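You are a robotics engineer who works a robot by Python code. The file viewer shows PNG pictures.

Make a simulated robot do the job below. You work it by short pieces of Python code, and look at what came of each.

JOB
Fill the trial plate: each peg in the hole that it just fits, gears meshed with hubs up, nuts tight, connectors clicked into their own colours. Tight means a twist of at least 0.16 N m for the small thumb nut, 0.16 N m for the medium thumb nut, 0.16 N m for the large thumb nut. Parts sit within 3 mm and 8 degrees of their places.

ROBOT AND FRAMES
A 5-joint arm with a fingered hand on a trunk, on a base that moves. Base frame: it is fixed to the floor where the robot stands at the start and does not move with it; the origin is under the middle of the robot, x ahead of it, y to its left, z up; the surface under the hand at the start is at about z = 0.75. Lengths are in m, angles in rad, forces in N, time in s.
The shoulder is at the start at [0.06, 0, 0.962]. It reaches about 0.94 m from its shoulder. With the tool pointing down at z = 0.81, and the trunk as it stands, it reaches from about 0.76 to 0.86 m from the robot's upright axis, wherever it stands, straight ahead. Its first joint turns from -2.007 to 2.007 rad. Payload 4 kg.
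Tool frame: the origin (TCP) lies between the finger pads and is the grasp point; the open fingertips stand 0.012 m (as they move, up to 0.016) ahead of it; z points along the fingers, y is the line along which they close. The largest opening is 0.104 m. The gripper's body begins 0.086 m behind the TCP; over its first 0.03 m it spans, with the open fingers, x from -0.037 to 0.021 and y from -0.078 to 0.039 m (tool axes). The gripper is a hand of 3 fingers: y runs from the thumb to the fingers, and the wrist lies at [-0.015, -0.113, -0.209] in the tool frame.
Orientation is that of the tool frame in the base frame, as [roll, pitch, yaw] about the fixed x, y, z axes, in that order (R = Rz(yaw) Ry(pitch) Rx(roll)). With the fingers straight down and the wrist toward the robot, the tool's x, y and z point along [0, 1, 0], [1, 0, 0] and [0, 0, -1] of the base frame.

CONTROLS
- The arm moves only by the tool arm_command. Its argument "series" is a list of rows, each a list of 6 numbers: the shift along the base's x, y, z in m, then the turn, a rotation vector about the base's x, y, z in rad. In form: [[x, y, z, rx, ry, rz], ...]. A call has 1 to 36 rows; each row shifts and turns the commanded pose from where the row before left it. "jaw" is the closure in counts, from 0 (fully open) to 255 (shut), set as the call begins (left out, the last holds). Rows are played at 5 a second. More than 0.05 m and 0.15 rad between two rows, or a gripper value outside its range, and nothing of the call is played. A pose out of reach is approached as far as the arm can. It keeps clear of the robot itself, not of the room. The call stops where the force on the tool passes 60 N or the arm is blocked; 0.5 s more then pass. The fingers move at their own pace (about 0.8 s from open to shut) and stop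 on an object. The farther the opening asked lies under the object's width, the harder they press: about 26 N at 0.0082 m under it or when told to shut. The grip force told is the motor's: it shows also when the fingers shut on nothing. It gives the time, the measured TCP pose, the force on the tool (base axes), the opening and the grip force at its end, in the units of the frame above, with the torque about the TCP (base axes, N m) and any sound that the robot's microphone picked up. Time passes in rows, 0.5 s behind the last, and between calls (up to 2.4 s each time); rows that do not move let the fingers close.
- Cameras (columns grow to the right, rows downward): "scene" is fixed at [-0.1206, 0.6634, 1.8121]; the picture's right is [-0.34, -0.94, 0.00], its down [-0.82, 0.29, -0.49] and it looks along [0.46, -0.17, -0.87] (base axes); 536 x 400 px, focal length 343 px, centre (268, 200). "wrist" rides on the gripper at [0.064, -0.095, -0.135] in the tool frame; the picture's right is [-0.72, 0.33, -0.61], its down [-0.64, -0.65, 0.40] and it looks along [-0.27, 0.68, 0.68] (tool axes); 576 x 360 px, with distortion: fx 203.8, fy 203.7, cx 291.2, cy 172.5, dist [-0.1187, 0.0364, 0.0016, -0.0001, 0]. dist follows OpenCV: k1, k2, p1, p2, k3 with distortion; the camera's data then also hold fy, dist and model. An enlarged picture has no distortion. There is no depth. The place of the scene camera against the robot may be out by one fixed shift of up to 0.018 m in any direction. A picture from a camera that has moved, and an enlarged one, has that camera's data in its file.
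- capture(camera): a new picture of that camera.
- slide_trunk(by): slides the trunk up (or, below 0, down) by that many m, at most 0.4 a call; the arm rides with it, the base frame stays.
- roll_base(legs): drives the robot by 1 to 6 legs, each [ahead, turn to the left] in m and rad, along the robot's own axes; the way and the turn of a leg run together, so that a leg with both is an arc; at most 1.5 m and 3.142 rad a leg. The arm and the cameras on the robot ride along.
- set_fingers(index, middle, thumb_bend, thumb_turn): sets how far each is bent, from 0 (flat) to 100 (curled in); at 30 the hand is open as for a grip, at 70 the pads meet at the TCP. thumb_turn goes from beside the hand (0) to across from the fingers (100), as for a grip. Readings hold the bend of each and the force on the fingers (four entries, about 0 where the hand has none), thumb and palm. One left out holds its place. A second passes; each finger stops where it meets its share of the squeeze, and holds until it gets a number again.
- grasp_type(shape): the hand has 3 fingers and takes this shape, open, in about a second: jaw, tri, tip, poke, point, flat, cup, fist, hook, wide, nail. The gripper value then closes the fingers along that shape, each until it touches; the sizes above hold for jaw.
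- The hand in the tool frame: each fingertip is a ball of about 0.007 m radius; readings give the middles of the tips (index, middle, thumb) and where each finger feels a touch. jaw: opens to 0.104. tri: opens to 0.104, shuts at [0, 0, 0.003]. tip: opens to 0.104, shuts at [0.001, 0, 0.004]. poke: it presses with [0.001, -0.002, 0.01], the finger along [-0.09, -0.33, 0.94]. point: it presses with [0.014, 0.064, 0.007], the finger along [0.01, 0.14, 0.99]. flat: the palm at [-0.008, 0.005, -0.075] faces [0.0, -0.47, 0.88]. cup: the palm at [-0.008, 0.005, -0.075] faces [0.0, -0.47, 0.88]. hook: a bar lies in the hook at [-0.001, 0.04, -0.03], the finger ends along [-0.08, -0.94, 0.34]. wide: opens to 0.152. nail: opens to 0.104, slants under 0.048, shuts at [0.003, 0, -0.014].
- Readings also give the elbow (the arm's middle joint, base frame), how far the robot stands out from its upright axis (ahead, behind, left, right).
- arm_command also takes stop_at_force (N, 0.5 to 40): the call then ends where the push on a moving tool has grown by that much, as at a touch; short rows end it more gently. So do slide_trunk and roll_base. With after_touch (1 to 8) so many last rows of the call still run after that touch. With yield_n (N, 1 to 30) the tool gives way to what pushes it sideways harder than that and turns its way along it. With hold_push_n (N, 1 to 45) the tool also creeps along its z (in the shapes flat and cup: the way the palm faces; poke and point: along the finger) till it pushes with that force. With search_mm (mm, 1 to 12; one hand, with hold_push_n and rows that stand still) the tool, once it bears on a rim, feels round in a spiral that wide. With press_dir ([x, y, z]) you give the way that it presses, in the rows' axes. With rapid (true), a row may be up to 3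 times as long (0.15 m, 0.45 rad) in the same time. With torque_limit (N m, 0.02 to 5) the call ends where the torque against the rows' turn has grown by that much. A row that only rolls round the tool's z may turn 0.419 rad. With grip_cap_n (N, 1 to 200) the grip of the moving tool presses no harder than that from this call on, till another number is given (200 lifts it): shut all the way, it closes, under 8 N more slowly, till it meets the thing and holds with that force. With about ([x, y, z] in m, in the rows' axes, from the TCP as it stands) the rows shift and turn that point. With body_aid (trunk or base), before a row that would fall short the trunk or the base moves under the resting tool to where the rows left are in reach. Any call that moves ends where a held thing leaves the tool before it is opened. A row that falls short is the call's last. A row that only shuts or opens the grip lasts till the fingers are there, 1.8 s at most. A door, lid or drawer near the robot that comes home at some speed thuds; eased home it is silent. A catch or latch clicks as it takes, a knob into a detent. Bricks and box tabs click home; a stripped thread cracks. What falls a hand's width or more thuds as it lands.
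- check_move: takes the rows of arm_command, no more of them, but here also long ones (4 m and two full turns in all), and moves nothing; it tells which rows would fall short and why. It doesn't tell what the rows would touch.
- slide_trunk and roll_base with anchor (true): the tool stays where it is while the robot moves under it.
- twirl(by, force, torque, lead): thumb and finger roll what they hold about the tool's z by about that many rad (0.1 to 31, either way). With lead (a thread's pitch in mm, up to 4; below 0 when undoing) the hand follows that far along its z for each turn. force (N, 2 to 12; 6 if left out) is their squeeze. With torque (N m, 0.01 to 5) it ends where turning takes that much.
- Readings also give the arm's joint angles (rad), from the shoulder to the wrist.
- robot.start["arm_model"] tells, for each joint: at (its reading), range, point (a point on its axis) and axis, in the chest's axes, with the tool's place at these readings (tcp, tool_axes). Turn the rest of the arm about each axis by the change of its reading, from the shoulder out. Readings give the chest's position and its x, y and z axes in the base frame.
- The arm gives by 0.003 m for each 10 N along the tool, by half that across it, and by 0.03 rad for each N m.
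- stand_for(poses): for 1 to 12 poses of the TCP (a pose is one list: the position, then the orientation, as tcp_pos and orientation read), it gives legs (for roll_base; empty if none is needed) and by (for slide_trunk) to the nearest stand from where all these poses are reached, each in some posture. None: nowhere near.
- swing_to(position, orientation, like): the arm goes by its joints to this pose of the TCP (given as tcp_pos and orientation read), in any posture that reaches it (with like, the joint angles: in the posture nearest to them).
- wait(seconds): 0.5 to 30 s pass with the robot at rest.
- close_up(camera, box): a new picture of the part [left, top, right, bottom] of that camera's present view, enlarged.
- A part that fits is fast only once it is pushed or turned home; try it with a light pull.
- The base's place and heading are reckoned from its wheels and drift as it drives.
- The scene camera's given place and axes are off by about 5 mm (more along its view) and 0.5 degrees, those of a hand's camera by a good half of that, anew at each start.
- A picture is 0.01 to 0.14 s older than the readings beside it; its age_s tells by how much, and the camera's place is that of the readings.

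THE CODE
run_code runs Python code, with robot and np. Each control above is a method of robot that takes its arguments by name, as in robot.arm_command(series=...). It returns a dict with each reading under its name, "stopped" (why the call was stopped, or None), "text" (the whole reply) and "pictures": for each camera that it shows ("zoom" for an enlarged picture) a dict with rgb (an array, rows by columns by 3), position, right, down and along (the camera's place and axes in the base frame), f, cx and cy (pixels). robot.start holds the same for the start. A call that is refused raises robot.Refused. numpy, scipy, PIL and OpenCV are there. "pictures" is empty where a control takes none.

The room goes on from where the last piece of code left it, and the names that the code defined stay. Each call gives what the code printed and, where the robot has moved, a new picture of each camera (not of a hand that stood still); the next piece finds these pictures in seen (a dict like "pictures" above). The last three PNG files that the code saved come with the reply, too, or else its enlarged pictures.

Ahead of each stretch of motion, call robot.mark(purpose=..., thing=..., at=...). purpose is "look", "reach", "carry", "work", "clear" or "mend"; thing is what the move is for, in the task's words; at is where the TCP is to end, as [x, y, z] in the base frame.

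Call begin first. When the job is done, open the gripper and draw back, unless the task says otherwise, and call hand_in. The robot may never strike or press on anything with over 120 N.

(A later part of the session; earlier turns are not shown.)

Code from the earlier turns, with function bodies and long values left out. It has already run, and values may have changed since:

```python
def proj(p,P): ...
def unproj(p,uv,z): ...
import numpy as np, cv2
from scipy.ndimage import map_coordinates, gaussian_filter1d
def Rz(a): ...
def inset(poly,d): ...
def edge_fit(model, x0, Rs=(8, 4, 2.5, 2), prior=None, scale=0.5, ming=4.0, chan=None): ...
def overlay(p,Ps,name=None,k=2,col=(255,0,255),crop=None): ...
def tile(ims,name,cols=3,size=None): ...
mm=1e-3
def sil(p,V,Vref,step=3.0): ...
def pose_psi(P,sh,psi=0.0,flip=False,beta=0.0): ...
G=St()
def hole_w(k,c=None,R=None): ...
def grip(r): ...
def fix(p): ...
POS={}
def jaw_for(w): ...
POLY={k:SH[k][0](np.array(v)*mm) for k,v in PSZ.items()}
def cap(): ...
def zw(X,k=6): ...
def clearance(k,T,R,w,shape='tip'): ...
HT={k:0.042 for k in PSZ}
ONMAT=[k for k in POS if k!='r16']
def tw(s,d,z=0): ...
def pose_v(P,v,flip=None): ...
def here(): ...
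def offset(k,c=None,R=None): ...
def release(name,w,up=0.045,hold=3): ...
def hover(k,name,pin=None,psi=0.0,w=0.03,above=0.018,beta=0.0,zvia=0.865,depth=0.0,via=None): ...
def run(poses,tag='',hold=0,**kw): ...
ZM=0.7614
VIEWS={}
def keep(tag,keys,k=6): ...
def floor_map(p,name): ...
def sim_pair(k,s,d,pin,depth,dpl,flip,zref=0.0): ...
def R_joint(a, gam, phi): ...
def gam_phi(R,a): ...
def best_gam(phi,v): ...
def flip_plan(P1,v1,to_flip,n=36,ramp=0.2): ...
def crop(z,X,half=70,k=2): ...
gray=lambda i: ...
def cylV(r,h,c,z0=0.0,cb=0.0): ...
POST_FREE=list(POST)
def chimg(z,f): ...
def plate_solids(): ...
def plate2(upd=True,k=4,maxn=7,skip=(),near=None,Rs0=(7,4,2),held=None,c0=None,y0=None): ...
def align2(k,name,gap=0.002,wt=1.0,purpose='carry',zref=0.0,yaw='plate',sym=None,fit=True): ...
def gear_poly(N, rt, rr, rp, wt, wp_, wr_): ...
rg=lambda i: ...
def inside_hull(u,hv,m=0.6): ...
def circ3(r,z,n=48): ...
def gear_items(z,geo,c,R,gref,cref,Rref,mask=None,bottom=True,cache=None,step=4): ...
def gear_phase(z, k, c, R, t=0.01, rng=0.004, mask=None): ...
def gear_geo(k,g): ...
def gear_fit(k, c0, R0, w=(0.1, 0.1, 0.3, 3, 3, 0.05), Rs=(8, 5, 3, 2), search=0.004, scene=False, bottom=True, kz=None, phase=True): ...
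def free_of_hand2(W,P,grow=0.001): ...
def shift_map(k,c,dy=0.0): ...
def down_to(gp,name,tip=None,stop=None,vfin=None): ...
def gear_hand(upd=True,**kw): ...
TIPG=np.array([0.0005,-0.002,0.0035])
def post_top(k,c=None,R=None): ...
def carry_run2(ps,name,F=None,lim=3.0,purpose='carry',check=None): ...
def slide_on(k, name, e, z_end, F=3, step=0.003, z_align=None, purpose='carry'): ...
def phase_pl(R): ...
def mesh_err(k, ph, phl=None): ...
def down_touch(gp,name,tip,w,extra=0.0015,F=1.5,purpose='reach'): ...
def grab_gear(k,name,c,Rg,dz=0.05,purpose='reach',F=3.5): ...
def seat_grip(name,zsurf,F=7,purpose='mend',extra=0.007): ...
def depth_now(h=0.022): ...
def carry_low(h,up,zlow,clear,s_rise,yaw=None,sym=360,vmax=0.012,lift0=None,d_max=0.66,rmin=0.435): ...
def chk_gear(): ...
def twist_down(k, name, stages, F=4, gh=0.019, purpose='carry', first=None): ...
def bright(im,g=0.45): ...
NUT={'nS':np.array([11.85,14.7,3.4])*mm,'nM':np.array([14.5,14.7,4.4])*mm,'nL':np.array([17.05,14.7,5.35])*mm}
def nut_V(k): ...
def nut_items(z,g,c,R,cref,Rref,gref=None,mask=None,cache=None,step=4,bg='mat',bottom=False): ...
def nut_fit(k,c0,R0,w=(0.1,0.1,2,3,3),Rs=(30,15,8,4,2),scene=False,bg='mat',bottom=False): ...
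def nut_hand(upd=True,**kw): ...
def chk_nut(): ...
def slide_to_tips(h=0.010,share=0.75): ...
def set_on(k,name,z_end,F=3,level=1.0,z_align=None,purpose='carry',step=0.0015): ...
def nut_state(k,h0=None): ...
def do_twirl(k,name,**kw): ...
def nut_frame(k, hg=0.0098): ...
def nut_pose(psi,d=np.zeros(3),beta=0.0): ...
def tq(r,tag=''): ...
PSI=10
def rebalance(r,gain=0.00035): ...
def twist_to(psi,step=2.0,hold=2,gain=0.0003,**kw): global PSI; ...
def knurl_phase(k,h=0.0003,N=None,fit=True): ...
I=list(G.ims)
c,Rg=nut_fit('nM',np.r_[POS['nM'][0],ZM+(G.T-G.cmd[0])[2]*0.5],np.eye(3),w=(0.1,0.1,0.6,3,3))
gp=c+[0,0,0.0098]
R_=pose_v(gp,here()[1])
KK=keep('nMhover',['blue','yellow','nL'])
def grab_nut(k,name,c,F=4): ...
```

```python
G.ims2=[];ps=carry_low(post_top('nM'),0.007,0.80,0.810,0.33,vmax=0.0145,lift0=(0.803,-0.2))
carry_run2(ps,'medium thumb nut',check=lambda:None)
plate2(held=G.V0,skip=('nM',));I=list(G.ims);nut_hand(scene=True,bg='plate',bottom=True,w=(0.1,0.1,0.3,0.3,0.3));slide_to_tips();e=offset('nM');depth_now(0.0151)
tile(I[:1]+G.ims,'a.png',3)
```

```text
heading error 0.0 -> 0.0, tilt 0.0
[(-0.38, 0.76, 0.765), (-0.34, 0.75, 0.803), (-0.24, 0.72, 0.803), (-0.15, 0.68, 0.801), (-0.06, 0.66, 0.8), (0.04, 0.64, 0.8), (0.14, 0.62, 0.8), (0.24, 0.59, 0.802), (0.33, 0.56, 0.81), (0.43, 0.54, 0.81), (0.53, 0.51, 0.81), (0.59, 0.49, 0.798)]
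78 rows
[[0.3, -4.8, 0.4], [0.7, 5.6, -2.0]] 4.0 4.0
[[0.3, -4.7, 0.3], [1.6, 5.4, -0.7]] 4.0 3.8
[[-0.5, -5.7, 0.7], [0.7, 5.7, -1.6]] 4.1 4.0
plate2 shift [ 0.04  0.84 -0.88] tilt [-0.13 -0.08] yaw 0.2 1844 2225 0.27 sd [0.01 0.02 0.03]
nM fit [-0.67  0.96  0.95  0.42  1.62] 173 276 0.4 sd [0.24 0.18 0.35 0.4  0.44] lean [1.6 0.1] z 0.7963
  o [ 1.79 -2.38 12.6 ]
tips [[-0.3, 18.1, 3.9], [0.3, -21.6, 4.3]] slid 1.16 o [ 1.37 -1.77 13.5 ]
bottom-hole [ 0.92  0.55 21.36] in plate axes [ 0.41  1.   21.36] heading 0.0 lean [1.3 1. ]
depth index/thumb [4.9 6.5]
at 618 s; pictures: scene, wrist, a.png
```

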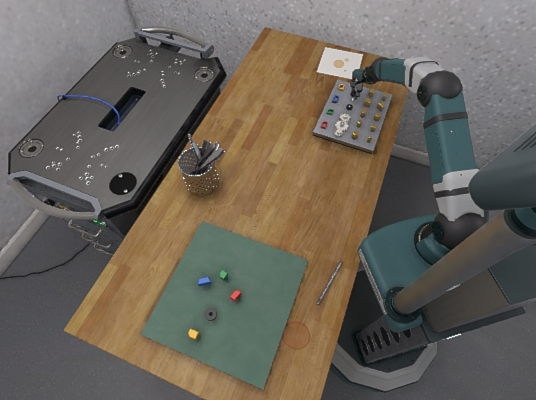

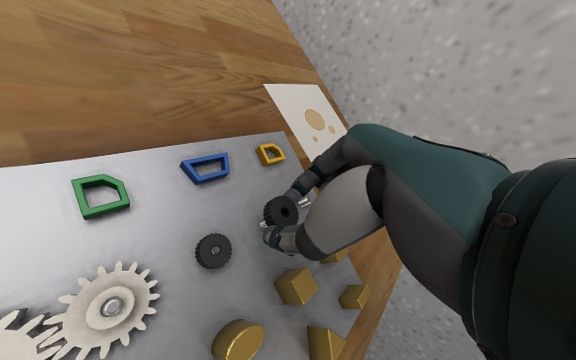

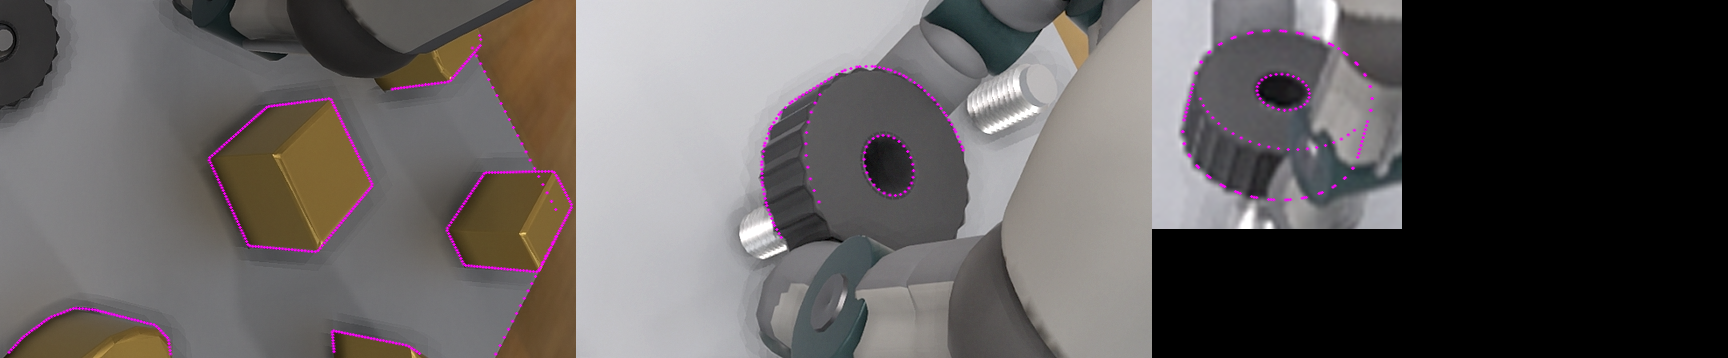

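```python
r=set_on('nM','medium thumb nut',0.0,F=3.5,level=0.0,step=0.002)
h0=nut_state('nM',max(0.002,G.cmd[0][2]-G.z_mouth));tile(G.ims,'a.png',2)
```

```text
None foot height 0.0
w 0.0222 F 3.8 tips [[-0.3, 18.1, 3.9], [-8.1, -2.8, -55.2], [0.3, -21.6, 4.3]] touch [[0.8, 13.2, 3.5], None, [1.5, -15.3, 3.0]] ff [4.1, 0.0, 0.0, 0.0, 4.6, 0.0] f [-0.8, -0.4, 2.5] tq [0.02, -0.01, -0.03]
[]
plate2 shift [-0.39 -1.41  0.53] tilt [ 0.04 -0.14] yaw -0.05 1744 2133 0.28 sd [0.01 0.02 0.02]
nM fit [-0.13 -0.16  1.57 -0.09 -0.1 ] 161 272 0.29 sd [0.1  0.07 0.14 0.24 0.25] lean [-0.1  0.1] z 0.779
nM foot height 3.57 in tool [ 1.3 -1.7 12.9]
at 620 s; pictures: scene, wrist, a.png
```

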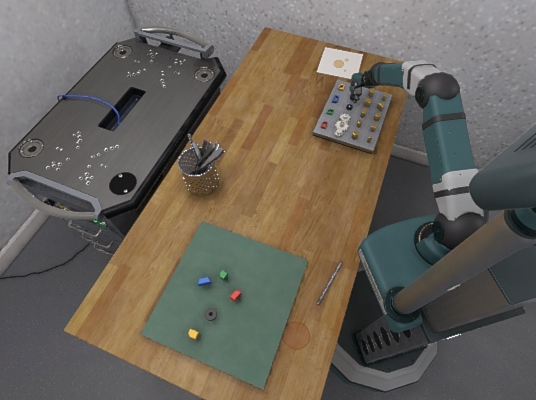

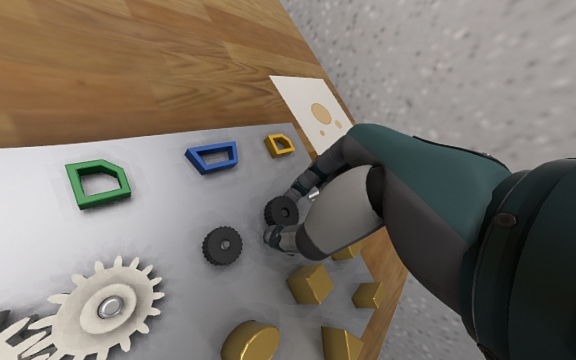

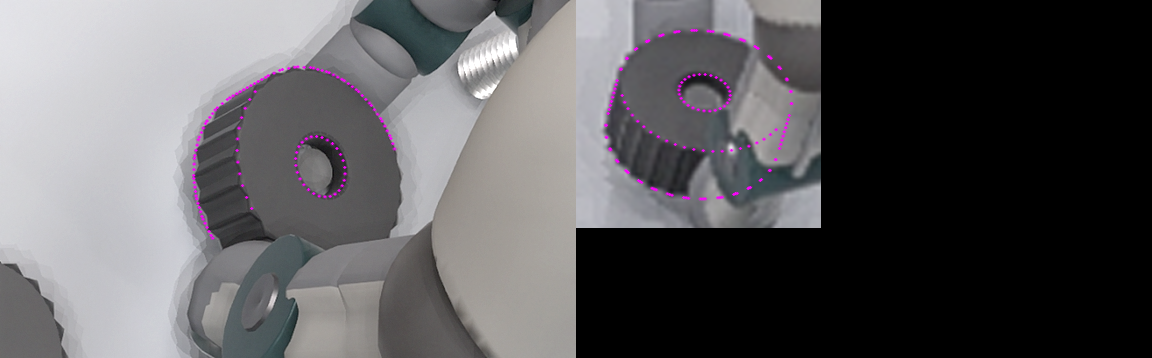

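```python
r=do_twirl('nM','medium thumb nut',by=22,force=7,lead=1.0)
h1=nut_state('nM',0.0005);tile(G.ims,'a.png',2);knurl_phase('nM',max(0,h1),N=24)
```

```text
time: 660.1
tcp_pos: [0.7693, -0.0116, 0.7874]
contact_force: [0.5, 0.6, -0.5]
ft_torque: [-0.02, -0.01, -0.02]
gripper_width: 0.0313
grasp_force: 0.0
shape: tip
bend: [57.0, 93.0, 56.0, 100.0]
finger forces: [0.0, 0.0, 0.0, 0.0, 0.0, 0.0]
fingertips: [[0.0004, 0.0218, 0.0038], [-0.008, -0.0027, -0.0484], [0.0009, -0.0259, 0.0027]]
fingers rolled: 14.347
strokes: 20
stopped: it turns too hard, or the strokes slip, at about 0.24 N m
took 39.89999999999998
plate2 shift [ 0.91 -0.5   0.23] tilt [-0.01 -0.13] yaw -0.07 1708 2108 0.29 sd [0.01 0.02 0.02]
nM fit [-0.17 -0.17 -0.63 -0.01 -0.12] 149 279 0.45 sd [0.1  0.07 0.14 0.25 0.25] lean [-0.1  0. ] z 0.7751
nM foot height -0.13 in tool [ 0.9 -1.2 12.8]
nM fit [-0.4  -0.1   0.08  0.03 -0.12] 74 129 0.62 sd [0.19 0.14 0.27 0.25 0.25] lean [-0.1 -0. ] z 0.7753
nM ridges 24 heading 14.2 strength 18 251
at 660 s; pictures: scene, wrist, a.png
```

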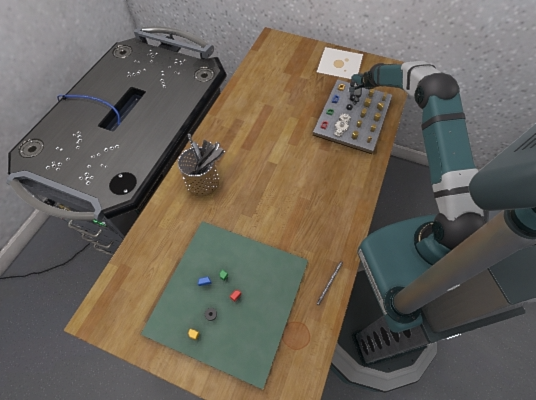

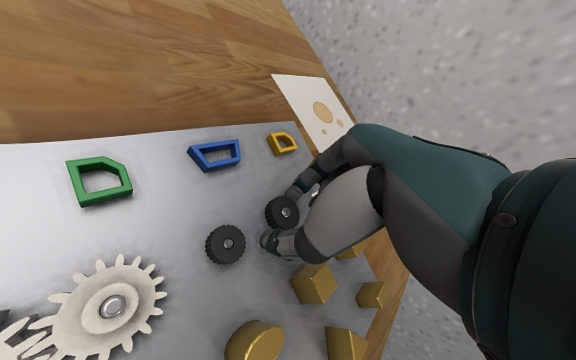

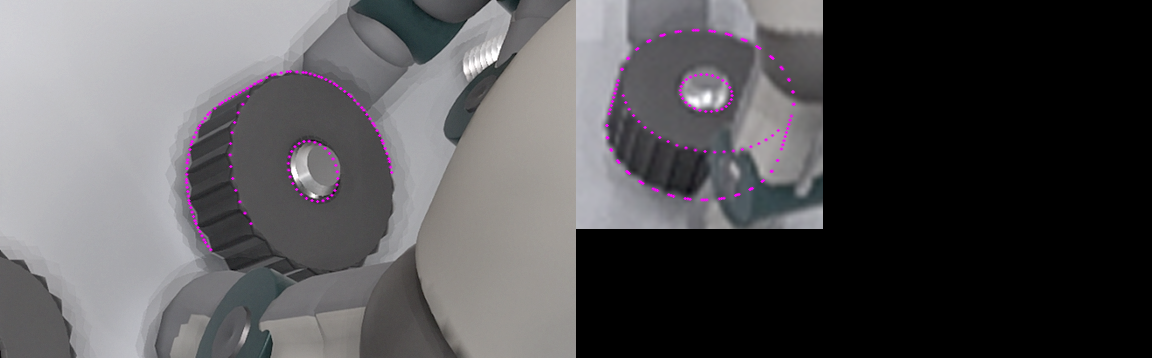

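```python
def tighten(k,name,w,target=0.25,psi0=8,Fg=18):
    global PSI
    nut_frame(k);p0,v0=here();T1,R1=nut_pose(psi0);G.nut_d=np.zeros(3)
    robot.mark(purpose='work',thing=name,at=T1.tolist());ps=[]
    for t in(1/3,2/3,1): T_,R_=nut_pose(psi0*t);ps.append((T_+(p0-nut_pose(0)[0])*(1-t),R_))
    r=run(ps,'pre',jaw=jaw_for(w));r=run([],'close',hold=4,jaw=255,grip_cap_n=Fg);tz=tq(r,'closed');PSI=psi0
    while tz<target-0.015 and PSI>-26:
        tz=twist_to(PSI-float(np.clip((target+0.01-tz)/0.022,2,8)))
    return tz
tz=tighten('nM','medium thumb nut',0.036)
cap();plate2(skip=('nM',));knurl_phase('nM',0.0,N=24);tile(G.ims,'a.png',1)
```

```text
closed twist 0.020 f [ 0.2 -0.1  0.3] tq [-0.02 -0.02  0.02] ff 15.8 15.8 tips [[0.1, 16.9, 4.0], [0.4, -20.9, 3.1]] offs [[-0.3, -3.6, -0.2], [-0.7, 4.8, 0.1]] None []
psi 0 twist 0.191 f [ 1.   0.5 -0.2] tq [ 0.04 -0.03  0.19] ff 18.1 17.3 tips [[0.1, 16.9, 4.0], [-1.6, -21.0, 1.7]] offs [[-0.6, -2.5, 0.0], [0.1, 4.4, -0.2]] None []
psi -3 twist 0.251 f [ 0.6  2.1 -0.7] tq [ 0.01 -0.04  0.25] ff 18.5 18.2 tips [[0.0, 17.9, 3.9], [-1.5, -20.4, 2.9]] offs [[-0.7, -4.3, -0.4], [0.7, 3.7, 0.9]] None []
plate2 shift [-0.3   2.08  0.38] tilt [ 0.04 -0.13] yaw 0.04 1708 2089 0.27 sd [0.01 0.02 0.03]
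nM fit [-0.26 -0.17 -0.01  0.07 -0.07] 61 119 0.64 sd [0.19 0.14 0.28 0.25 0.28] lean [-0.1 -0.1] z 0.7753
nM ridges 24 heading 12.2 strength 16 236
at 666 s; pictures: scene, wrist, a.png
```

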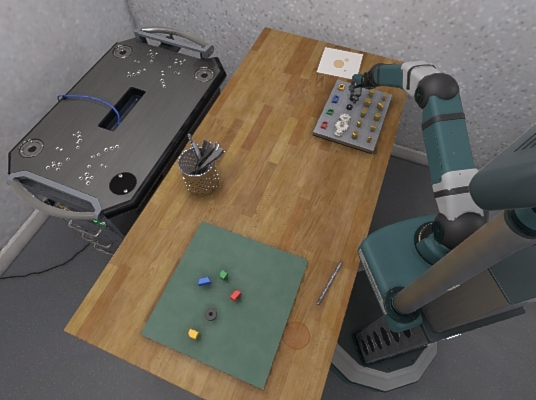

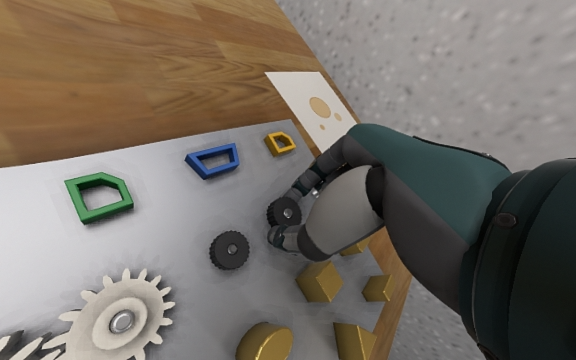

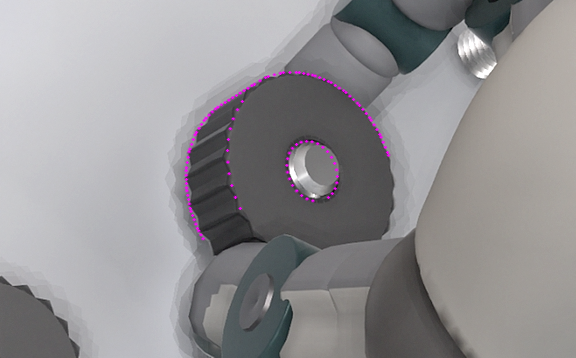

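```python
release('medium thumb nut',0.04,up=0.045,hold=3);ONMAT.remove('nM');POST_FREE.remove('nM');cap();plate2();knurl_phase('nM',0.0,N=24)
for psi in(-10,0,10,20):
    gp=np.r_[POS['nL'][0],ZM+0.0098];a,R_=pose_psi(gp,G.sh,np.radians(psi));print(psi,clearance('nL',gp-R_@TIPG,R_,0.045))
```

```text
plate2 shift [-0.97 -1.17 -0.55] tilt [-0.01 -0.01] yaw 0.07 1704 2018 0.3 sd [0.02 0.02 0.04]
nM fit [ 0.01 -0.33 -0.23  0.18  0.23] 62 142 0.84 sd [0.13 0.11 0.28 0.27 0.29] lean [ 0.2 -0.2] z 0.774
nM ridges 24 heading 12.7 strength 24 267
-10 {'red': np.float64(32.3), 'yellow': np.float64(34.5), 'blue': np.float64(73.3)}
0 {'yellow': np.float64(23.3), 'red': np.float64(30.5), 'blue': np.float64(81.2)}
10 {'yellow': np.float64(12.0), 'red': np.float64(28.5)}
20 {'yellow': np.float64(4.1), 'red': np.float64(26.3)}
at 670 s; pictures: scene, wrist, 1299_zoom.png, 1300_zoom.png, 1301_zoom.png
```

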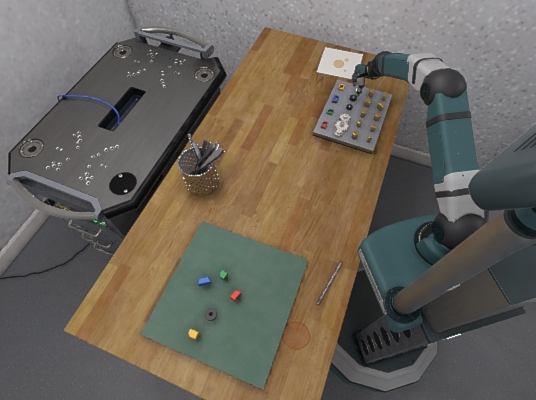

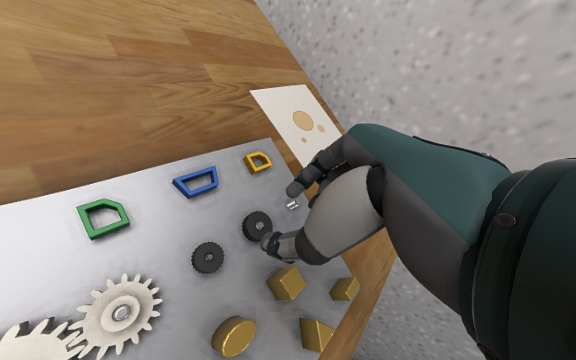

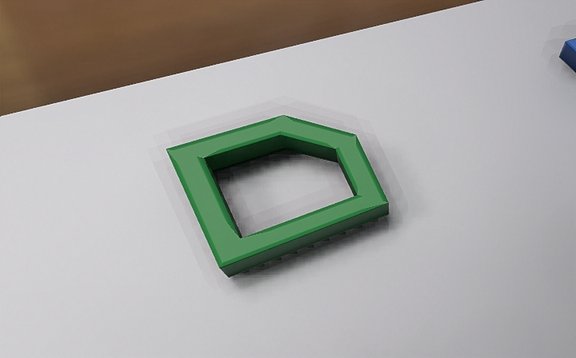

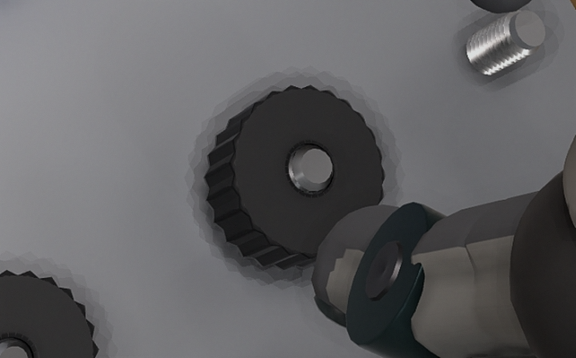

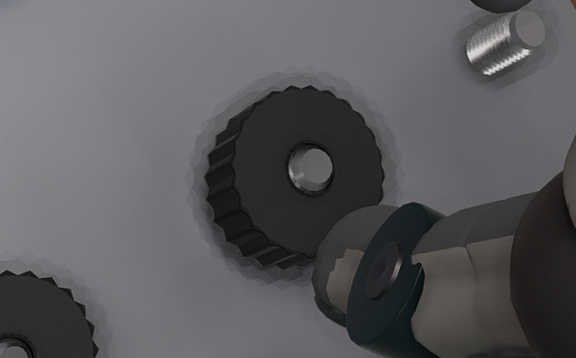

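```python
hover('nL','large thumb nut',psi=0.0,beta=0.0,w=0.046,above=0.028,zvia=0.842,via=tw(0.0,0.62,0.845))
print((G.T-G.cmd[0])/mm)
c,Rg=nut_fit('nL',np.r_[POS['nL'][0],ZM+(G.T-G.cmd[0])[2]*0.5],np.eye(3),w=(0.1,0.1,0.6,3,3));print((c[:2]-POS['nL'][0])/mm)
G.zm=ZM;KK=keep('nLhover',['blue','yellow','green','red'])
tile(G.ims+KK,'a.png',3)
```

```text
psi 0.0 a 35.0 J1 86.9 wrist 0.543 27
[ 0.4858  0.2188 -0.9985]
nL fit [ 1.55  0.91 -1.98 -0.09 -0.  ] 67 90 0.48 sd [0.23 0.3  0.55 0.29 0.28] lean [-0.   0.1] z 0.7589
[1.5526 0.8887]
at 675 s; pictures: scene, wrist, a.png
```

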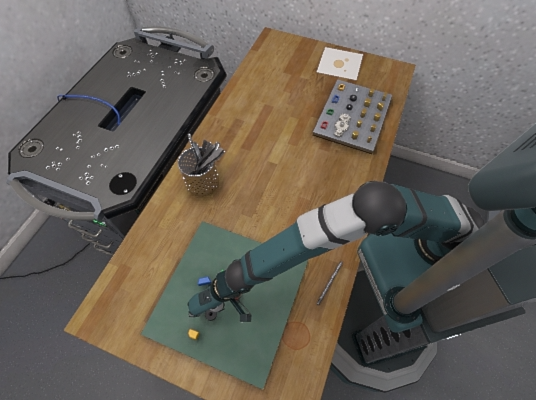

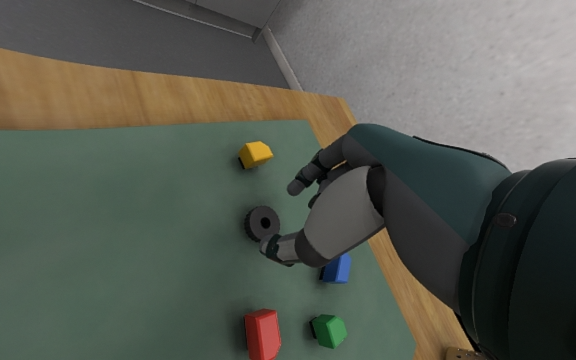

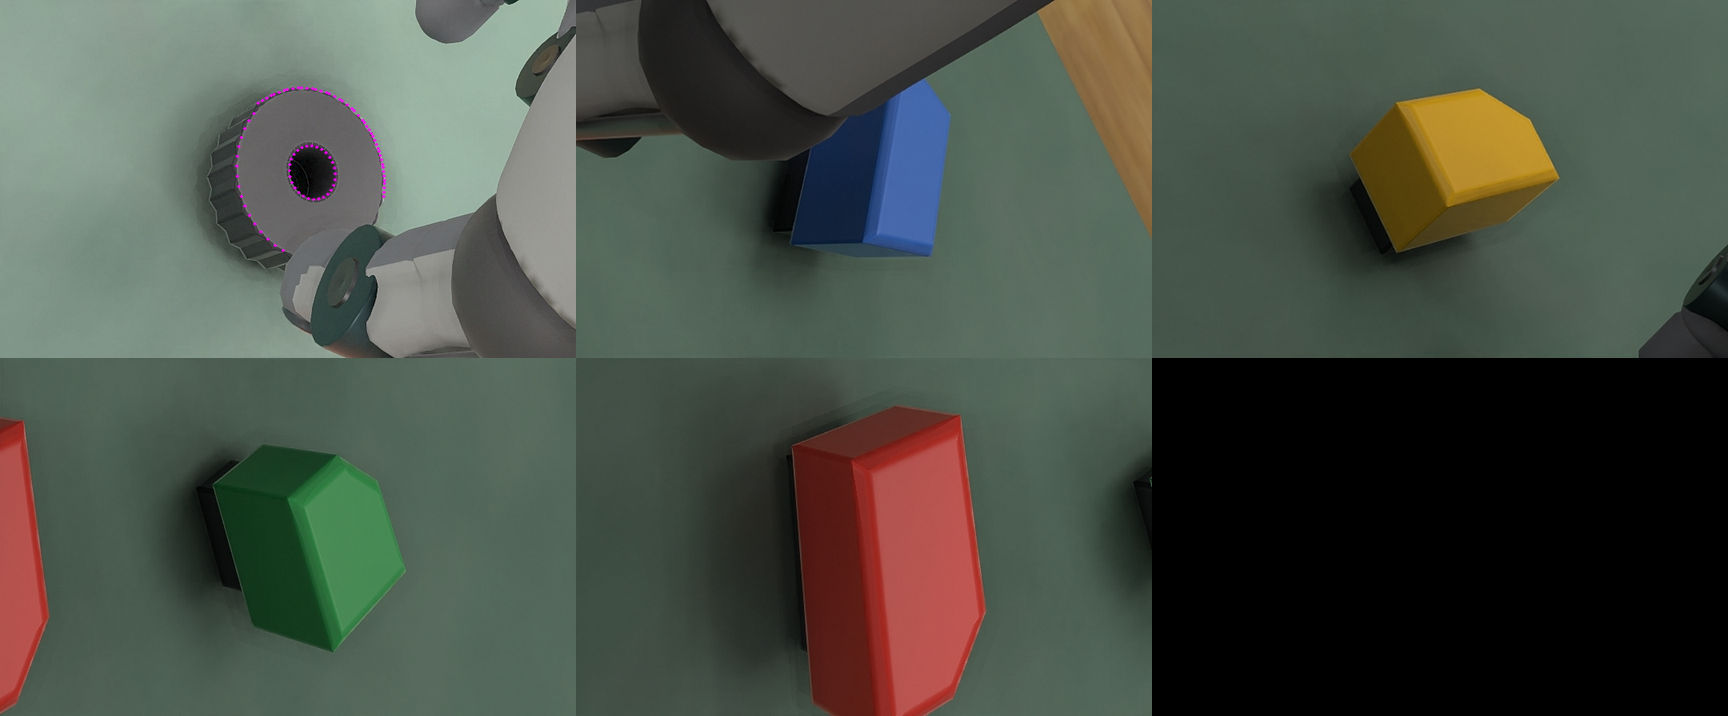

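```python
NUT['nL'][0]=0.01688
c,Rg=nut_fit('nL',np.r_[POS['nL'][0],ZM+(G.T-G.cmd[0])[2]*0.5],np.eye(3),w=(0.1,0.1,1.2,3,3))
d=grab_nut('nL','large thumb nut',c);I0=list(G.ims)
if d.min()<3 or abs(G.part[0][0])>0.003: raise RuntimeError('poor hold')
G.ims2=[];ps=carry_low(post_top('nL'),0.007,0.80,0.810,0.33,vmax=0.0145,lift0=(0.803,-0.2))
carry_run2(ps,'large thumb nut',check=lambda:None)
plate2(held=G.V0,skip=('nL',));I=list(G.ims);nut_hand(scene=True,bg='plate',bottom=True,w=(0.1,0.1,0.3,0.3,0.3));slide_to_tips();e=offset('nL');depth_now(0.0151)
tile(I0+G.ims,'a.png',3)
```

```text
nL fit [ 0.8   0.09 -0.31 -0.04  0.05] 73 90 0.45 sd [0.2  0.26 0.48 0.29 0.28] lean [0.1 0. ] z 0.7606
move [  0.5  -0.2 -33.3]
w 0.0266 F 3.7 tips [[-0.3, 20.0, 3.8], [-9.6, -3.7, -54.2], [-0.3, -23.8, 2.8]] touch [[0.3, 14.7, 3.9], None, [-0.3, -17.5, 3.2]] ff [4.3, 0.1, 0.0, 0.0, 4.6, 0.0] f [-0.02, -0.22, 0.43] tq [-0.04, -0.01, 0.0]
nL fit [ 0.5  -0.15  0.76  0.06 -0.05] 71 119 0.51 sd [0.18 0.25 0.37 0.28 0.24] lean [-0.1 -0.1] z 0.7609
  o [-0.02 -1.3  12.54]
tips [[-0.3, 20.0, 3.8], [-0.3, -23.8, 2.8]] slid -0.0 o [-0.02 -1.3  12.54]
depth index/thumb [6.6 5.1]
heading error 0.0 -> 0.0, tilt 0.0
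[(-0.42, 0.64, 0.764), (-0.37, 0.64, 0.803), (-0.27, 0.62, 0.803), (-0.17, 0.61, 0.802), (-0.07, 0.6, 0.8), (0.03, 0.58, 0.8), (0.13, 0.57, 0.8), (0.23, 0.55, 0.802), (0.33, 0.54, 0.81), (0.43, 0.53, 0.81), (0.53, 0.51, 0.81), (0.63, 0.5, 0.81)]
82 rows
[[0.2, -3.6, 1.2], [0.5, 6.3, 0.0]] 4.4 3.9
[[1.2, -3.5, -0.3], [0.0, 6.1, 0.6]] 4.3 4.6
[[0.4, -3.9, 0.8], [0.7, 6.0, 0.0]] 4.4 3.7
plate2 shift [0.18 0.34 0.39] tilt [-0.01 -0.02] yaw -0.15 1272 1471 0.25 sd [0.02 0.02 0.04]
nL fit [ 0.43 -0.23 -0.82 -0.31  0.15] 195 280 0.42 sd [0.21 0.18 0.33 0.36 0.43] lean [0.6 0.5] z 0.7973
  o [-0.22 -0.84 13.35]
tips [[-0.3, 20.0, 3.8], [-0.3, -23.8, 2.8]] slid -0.68 o [ 0.03 -1.2  12.83]
bottom-hole [-0.35 -0.86 22.58] in plate axes [ 0.3  -0.88 22.58] heading 0.0 lean [0.2 0.8]
depth index/thumb [6.3 4.9]
at 696 s; pictures: scene, wrist, a.png
```

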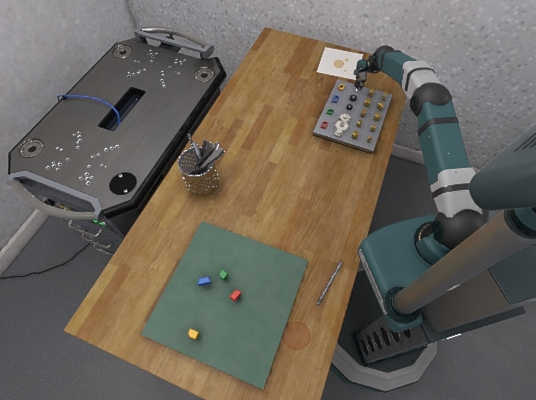

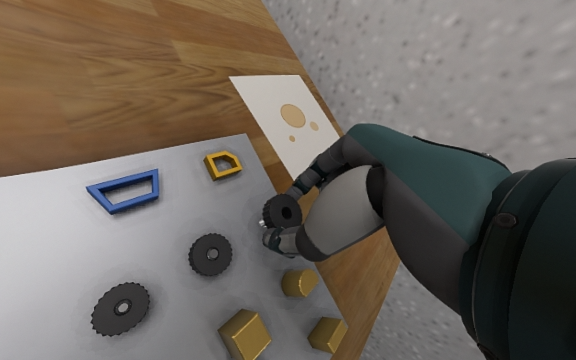

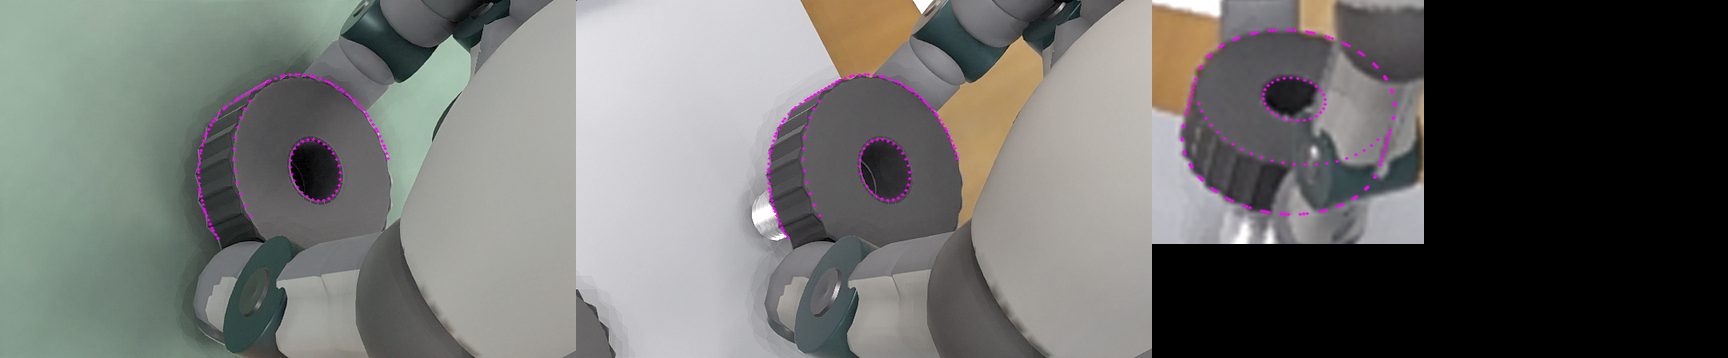

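```python
r=set_on('nL','large thumb nut',0.0015,F=2.5,level=0.0,step=0.002)
h0=nut_state('nL',max(0.004,G.cmd[0][2]-G.z_mouth));I=list(G.ims)
if h0<0.007:
    r=do_twirl('nL','large thumb nut',by=22,force=7,lead=1.1)
    h1=nut_state('nL',0.0005);I+=G.ims;knurl_phase('nL',max(0,h1),N=24)
tile(I,'a.png',4)
```

```text
stopped in row 12: the force on the tool changed by as much  foot height 4.4
w 0.0269 F 3.6 tips [[-0.3, 20.0, 3.8], [-8.5, -1.7, -55.0], [-0.3, -23.8, 2.8]] touch [[0.1, 15.2, 3.7], None, [-0.1, -18.2, 3.2]] ff [4.4, 0.0, 0.0, 0.0, 4.8, 0.0] f [-0.1, -0.3, 1.2] tq [0.01, 0.01, 0.03]
[]
plate2 shift [ 0.74 -0.36  0.49] tilt [-0.04 -0.03] yaw 0.14 1174 1357 0.25 sd [0.02 0.02 0.04]
nL fit [-0.01 -0.07 -0.01 -0.16 -0.06] 169 277 0.36 sd [0.09 0.08 0.14 0.25 0.26] lean [-0.1  0.2] z 0.7797
nL foot height 4.35 in tool [-0.2 -1.3 12.8]
time: 743.1
tcp_pos: [0.8173, -0.0496, 0.7895]
contact_force: [0.5, -0.4, 0.5]
ft_torque: [0.0, -0.02, -0.02]
gripper_width: 0.0372
grasp_force: 0.0
shape: tip
bend: [55.0, 93.0, 56.0, 100.0]
finger forces: [0.0, 0.1, 0.1, 0.1, 0.1, 0.0]
fingertips: [[-0.0002, 0.0251, 0.005], [-0.0094, -0.0033, -0.0486], [-0.0012, -0.0286, 0.0028]]
fingers rolled: 13.91
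strokes: 22
stopped: it turns too hard, or the strokes slip, at about 0.27 N m
took 43.80000000000007
plate2 shift [-0.9  -0.99 -0.17] tilt [-0.04 -0.14] yaw -0.07 1171 1361 0.23 sd [0.02 0.02 0.04]
nL fit [-0.06 -0.08 -0.61 -0.11 -0.09] 159 289 0.44 sd [0.09 0.08 0.14 0.24 0.25] lean [-0.1  0.1] z 0.7748
nL foot height -0.11 in tool [-0.7 -1.5 14.6]
nL fit [-0.   -0.19 -0.08  0.03  0.06] 69 132 0.75 sd [0.18 0.15 0.27 0.26 0.26] lean [ 0.1 -0. ] z 0.7749
nL ridges 24 heading 7.4 strength 16 273
at 743 s; pictures: scene, wrist
```

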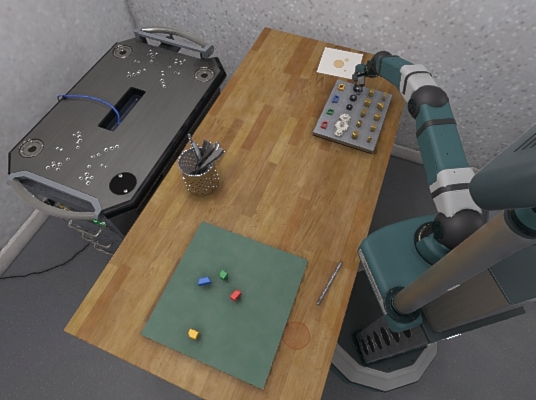

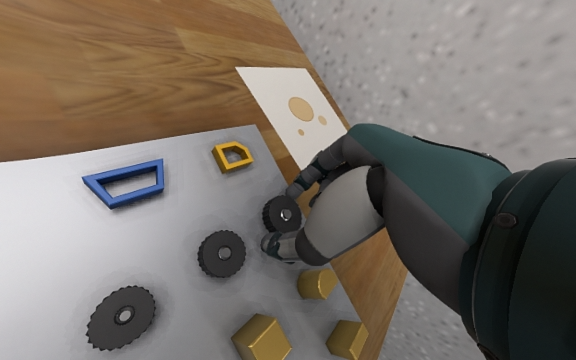

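```python
tz=tighten('nL','large thumb nut',0.038,psi0=5)
cap();plate2(skip=('nL',));knurl_phase('nL',0.0,N=24)
if tz>0.22:
    release('large thumb nut',0.044,up=0.048,hold=3);ONMAT.remove('nL');POST_FREE.remove('nL');cap();plate2();knurl_phase('nL',0.0,N=24)
tile(G.ims,'a.png',1)
```

```text
closed twist 0.040 f [0.5 0.9 0.2] tq [0.04 0.   0.04] ff 17.1 16.5 tips [[0.4, 20.1, 3.6], [-1.1, -22.9, 3.9]] offs [[-1.4, -4.2, 0.5], [1.6, 5.0, -0.7]] None []
psi -3 twist 0.173 f [ 2.3  1.2 -2.5] tq [-0.02  0.02  0.17] ff 19.9 18.9 tips [[0.4, 20.1, 3.6], [-3.4, -23.2, 2.6]] offs [[-1.8, -3.6, -0.2], [0.0, 5.2, -0.3]] None []
psi -7 twist 0.238 f [-1.1  0.5 -1.3] tq [-0.02 -0.01  0.24] ff 18.4 18.2 tips [[1.8, 20.2, 3.8], [-4.7, -21.7, 1.9]] offs [[-0.7, -4.5, 0.1], [1.3, 3.7, 1.2]] None []
plate2 shift [ 0.11  1.6  -0.3 ] tilt [ 0.07 -0.04] yaw 0.12 1328 1526 0.23 sd [0.02 0.02 0.04]
nL fit [-0.25 -0.14  0.1   0.06 -0.15] 58 129 0.92 sd [0.16 0.14 0.26 0.25 0.27] lean [-0.2 -0.1] z 0.7746
nL ridges 24 heading 7.5 strength 20 280
plate2 shift [ 0.64 -0.58  0.44] tilt [-0.03  0.11] yaw 0.01 1461 1630 0.25 sd [0.02 0.02 0.05]
nL fit [ 0.07 -0.24 -0.13  0.08 -0.01] 61 126 0.75 sd [0.13 0.11 0.29 0.28 0.28] lean [-0.  -0.1] z 0.7749
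nL ridges 24 heading 7.6 strength 22 273
at 750 s; pictures: scene, wrist, a.png
```

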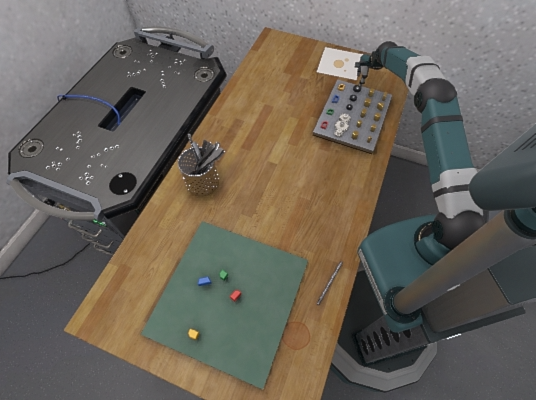

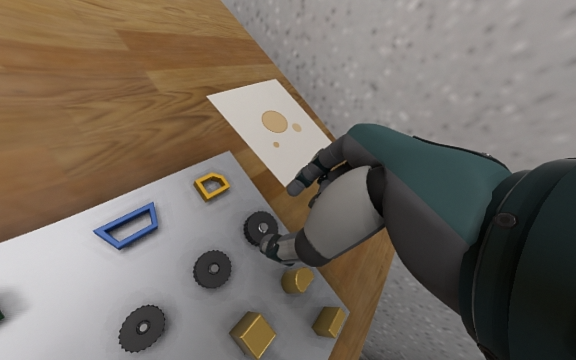

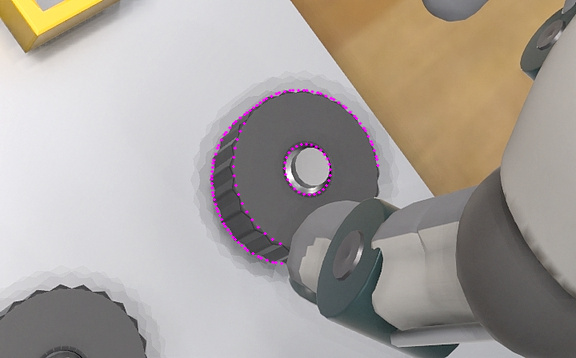

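```python
print({k:[v['tag'] for v in VIEWS[k]] for k in('red','green','yellow','blue')})
for k in('red','green','yellow','blue'): print(k,(POLY[k]/mm).round(1).tolist())
CH={'red':lambda i:(i[...,0]-i[...,1])*1.0,'green':lambda i:(i[...,1]-i[...,0])/(i.sum(2)+40)*400,'yellow':lambda i:(i[...,0]-i[...,2])*1.0,'blue':lambda i:(i[...,2]-i[...,0])*1.0}
def head_poly(k,g):
    a,b,c=np.asarray(g[:3])*mm
    if k=='blue': return np.array([[-c/2,-b/2],[c/2,-b/2],[a/2,b/2],[-a/2,b/2]])
    return np.array([[-a/2,-b/2],[a/2,-b/2],[a/2,b/2-c],[a/2-c,b/2],[-a/2,b/2]])
def head_V(k,g):
    # g: a,b,c, z0,H,chamfer (mm)
    P=head_poly(k,g);z0,H,ch=np.asarray(g[3:6])*mm;n=len(P)
    return np.vstack([np.c_[P,np.full(n,z0)],np.c_[P,np.full(n,H-ch)],np.c_[inset(P,ch),np.full(n,H)]])
def conn_items(z,k,V,c,R,Vr,cref,Rref,mask=None,cache=None,step=4,inner=True):
    W=lambda P:c+P@R.T;Wr=lambda P:cref+P@Rref.T;cache={} if cache is None else cache;n=len(V)//3
    if 'sil' not in cache:
        free=(lambda P:np.ones(len(P),bool)) if mask is None else mask;h,w=z['rgb'].shape[:2]
        def ok(P): u=proj(z,P);return free(P)&(u[:,0]>4)&(u[:,0]<w-4)&(u[:,1]>4)&(u[:,1]<h-4)
        cache['sil']=ok(sil(z,Wr(Vr),Wr(Vr),step)[0]);cache['z']=chimg(z,CH[k]);cam=(np.asarray(z['position'])-cref)@Rref
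        E=np.roll(Vr[:n],-1,0)-Vr[:n];Nn=np.c_[E[:,1],-E[:,0],np.zeros(n)];Nn/=np.linalg.norm(Nn,axis=1)[:,None];D=cam-Vr[n:2*n];vis=(Nn*D).sum(1)/np.linalg.norm(D,axis=1)>0.12
        seg=[(n+i,n+(i+1)%n) for i in range(n) if vis[i]]+[(i,n+i) for i in range(n) if vis[i] and vis[i-1]];S=[]
        for a,b in seg:
            m=max(2,int(np.linalg.norm(np.diff(proj(z,Wr(Vr[[a,b]])),axis=0))/step));S+=[(a,b,t) for t in np.linspace(0.12,0.88,m)]
        if S:
            S=np.array(S);A=S[:,0].astype(int);B=S[:,1].astype(int);t=S[:,2:];o=ok(Wr(Vr[A]+(Vr[B]-Vr[A])*t));cache['seg']=(A[o],B[o],t[o])
        else: cache['seg']=None
    P,T=sil(z,W(V),Wr(Vr),step);o=cache;L=[(o['z'],P[o['sil']],T[o['sil']],1)]
    if inner and o['seg'] is not None:
        A,B,t=o['seg'];D=V[B]-V[A];L.append((z,W(V[A]+D*t),(D/np.linalg.norm(D,axis=1)[:,None])@R.T,None))
    return [q for q in L if len(q[1])>0]
def blob_init(z,k,V,c,R):
    # shift c in the plane so that the outline's middle lies on the colour blob's
    a=CH[k](z['rgb'].astype(np.float32));m=(a>{'red':35,'green':75,'yellow':60,'blue':35}[k]).astype(np.uint8);n,lab,st,ce=cv2.connectedComponentsWithStats(m)
    hv=proj(z,c+V@R.T);M=cv2.moments(cv2.convexHull(hv.astype(np.float32)));u0=np.array([M['m10'],M['m01']])/M['m00']
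    cand=[i for i in range(1,n) if 0.6<st[i,4]/M['m00']<1.4]
    if not cand: return c
    i=min(cand,key=lambda i:np.linalg.norm(ce[i]-u0));P=unproj(z,np.array([u0,ce[i]]),c[2]+0.02);return c+P[1]-P[0]
CONN={};ims=[]
use={'red':('hexhover','gShover','nShover','sqhover'),'green':('trihover','Dhover','gMhover','nLhover'),'yellow':('hexhover','gLhover','nLhover','sqhover'),'blue':('trihover','gMhover','sqhover')}
for k,g0 in(('red',(30,18,6.5)),('green',(22,22,7.5)),('yellow',(26,20,7.5)),('blue',(40,18,28.5))):
    L=[v for v in VIEWS[k] if v['tag'] in use[k]];g=np.r_[g0,10,30,1.5];V0=head_V(k,g)
    C=[blob_init(v['z'],k,V0,np.r_[v['pos'][0],v['zm']],Rz(v['pos'][1])) for v in L];x0=np.r_[g,np.zeros(3*len(L))];caches={}
    def mod(x,ref):
        out=[];V=head_V(k,x[:6]);Vr=head_V(k,ref[:6])
        for i,v in enumerate(L):
            f=lambda y:(C[i]+np.r_[y[6+3*i:8+3*i]*mm,0],Rz(v['pos'][1]+np.radians(y[8+3*i])))
            out+=conn_items(v['z'],k,V,*f(x),Vr,*f(ref),cache=caches.setdefault((i,ref.tobytes()),{}))
        return out
    x,inf=edge_fit(mod,x0,Rs=(20,12,6,3,2),prior=lambda y:(y-x0)*np.r_[0.3,0.3,0.3,10,0.3,0.5,[0.1]*3*len(L)],ming=2)
    print(k,x[:6].round(2),[(v['tag'],((C[i][:2]-v['pos'][0])/mm+x[6+3*i:8+3*i]).round(1).tolist(),round(x[8+3*i],1)) for i,v in enumerate(L)],inf['inl'],inf['of'],round(inf['med'],2));m=mod(x,x);CONN[k]=x[:6].copy();CONN[k+'dth']=np.radians(np.median(x[8::3]))
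    for v in L: ims.append(cv2.resize(overlay(v['z'],[q[1] for q in m if np.allclose(q[0]['along'],v['z']['along'])],k=1),None,fx=0.8,fy=0.8))
tile(ims,'f.png',4)
```

```text
{'red': ['hexhover', 'sqhover', 'gShover', 'nShover', 'nLhover'], 'green': ['trihover', 'sqhover', 'Dhover', 'gMhover', 'nShover', 'nLhover'], 'yellow': ['hexhover', 'sqhover', 'left', 'gLhover', 'gShover', 'nMhover', 'nLhover'], 'blue': ['trihover', 'sqhover', 'Dhover', 'gMhover', 'nMhover', 'nLhover']}
red [[14.9, -8.8], [14.9, 2.1], [8.1, 8.8], [-14.9, 8.8], [-14.9, -8.8]]
green [[10.8, -10.9], [10.8, 3.1], [3.2, 10.9], [-10.8, 10.9], [-10.8, -10.9]]
yellow [[12.8, -9.9], [12.8, 2.3], [5.3, 9.9], [-12.8, 9.9], [-12.8, -9.9]]
blue [[14.1, -8.9], [20.0, 8.9], [-20.0, 8.9], [-14.1, -8.9]]
red [29.96 17.7   6.68  9.99 30.63  2.15] [('hexhover', [-0.8, 0.8], np.float64(1.1)), ('sqhover', [-3.4, 2.1], np.float64(1.6)), ('gShover', [-1.6, -1.3], np.float64(0.4)), ('nShover', [-0.5, 0.0], np.float64(-0.2))] 659 769 0.22
green [21.91 22.09  7.8  10.   28.65  0.51] [('trihover', [-0.5, 1.4], np.float64(0.6)), ('Dhover', [-2.0, 0.2], np.float64(0.6)), ('gMhover', [0.9, 0.3], np.float64(0.3)), ('nLhover', [-0.5, 1.7], np.float64(-0.2))] 738 884 0.19
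yellow [26.14 19.57  7.81 10.   30.22  1.88] [('hexhover', [-1.5, 0.6], np.float64(0.6)), ('sqhover', [-5.7, 3.2], np.float64(1.3)), ('gLhover', [-8.4, 2.1], np.float64(0.6)), ('nLhover', [-0.8, 0.5], np.float64(0.2))] 587 673 0.16
blue [37.41 17.99 25.4   9.99 31.4   2.79] [('trihover', [-1.5, -0.8], np.float64(-0.2)), ('sqhover', [-3.5, 3.0], np.float64(0.3)), ('gMhover', [0.6, 1.7], np.float64(0.0))] 332 427 0.12
at 750 s; pictures: f.png
```

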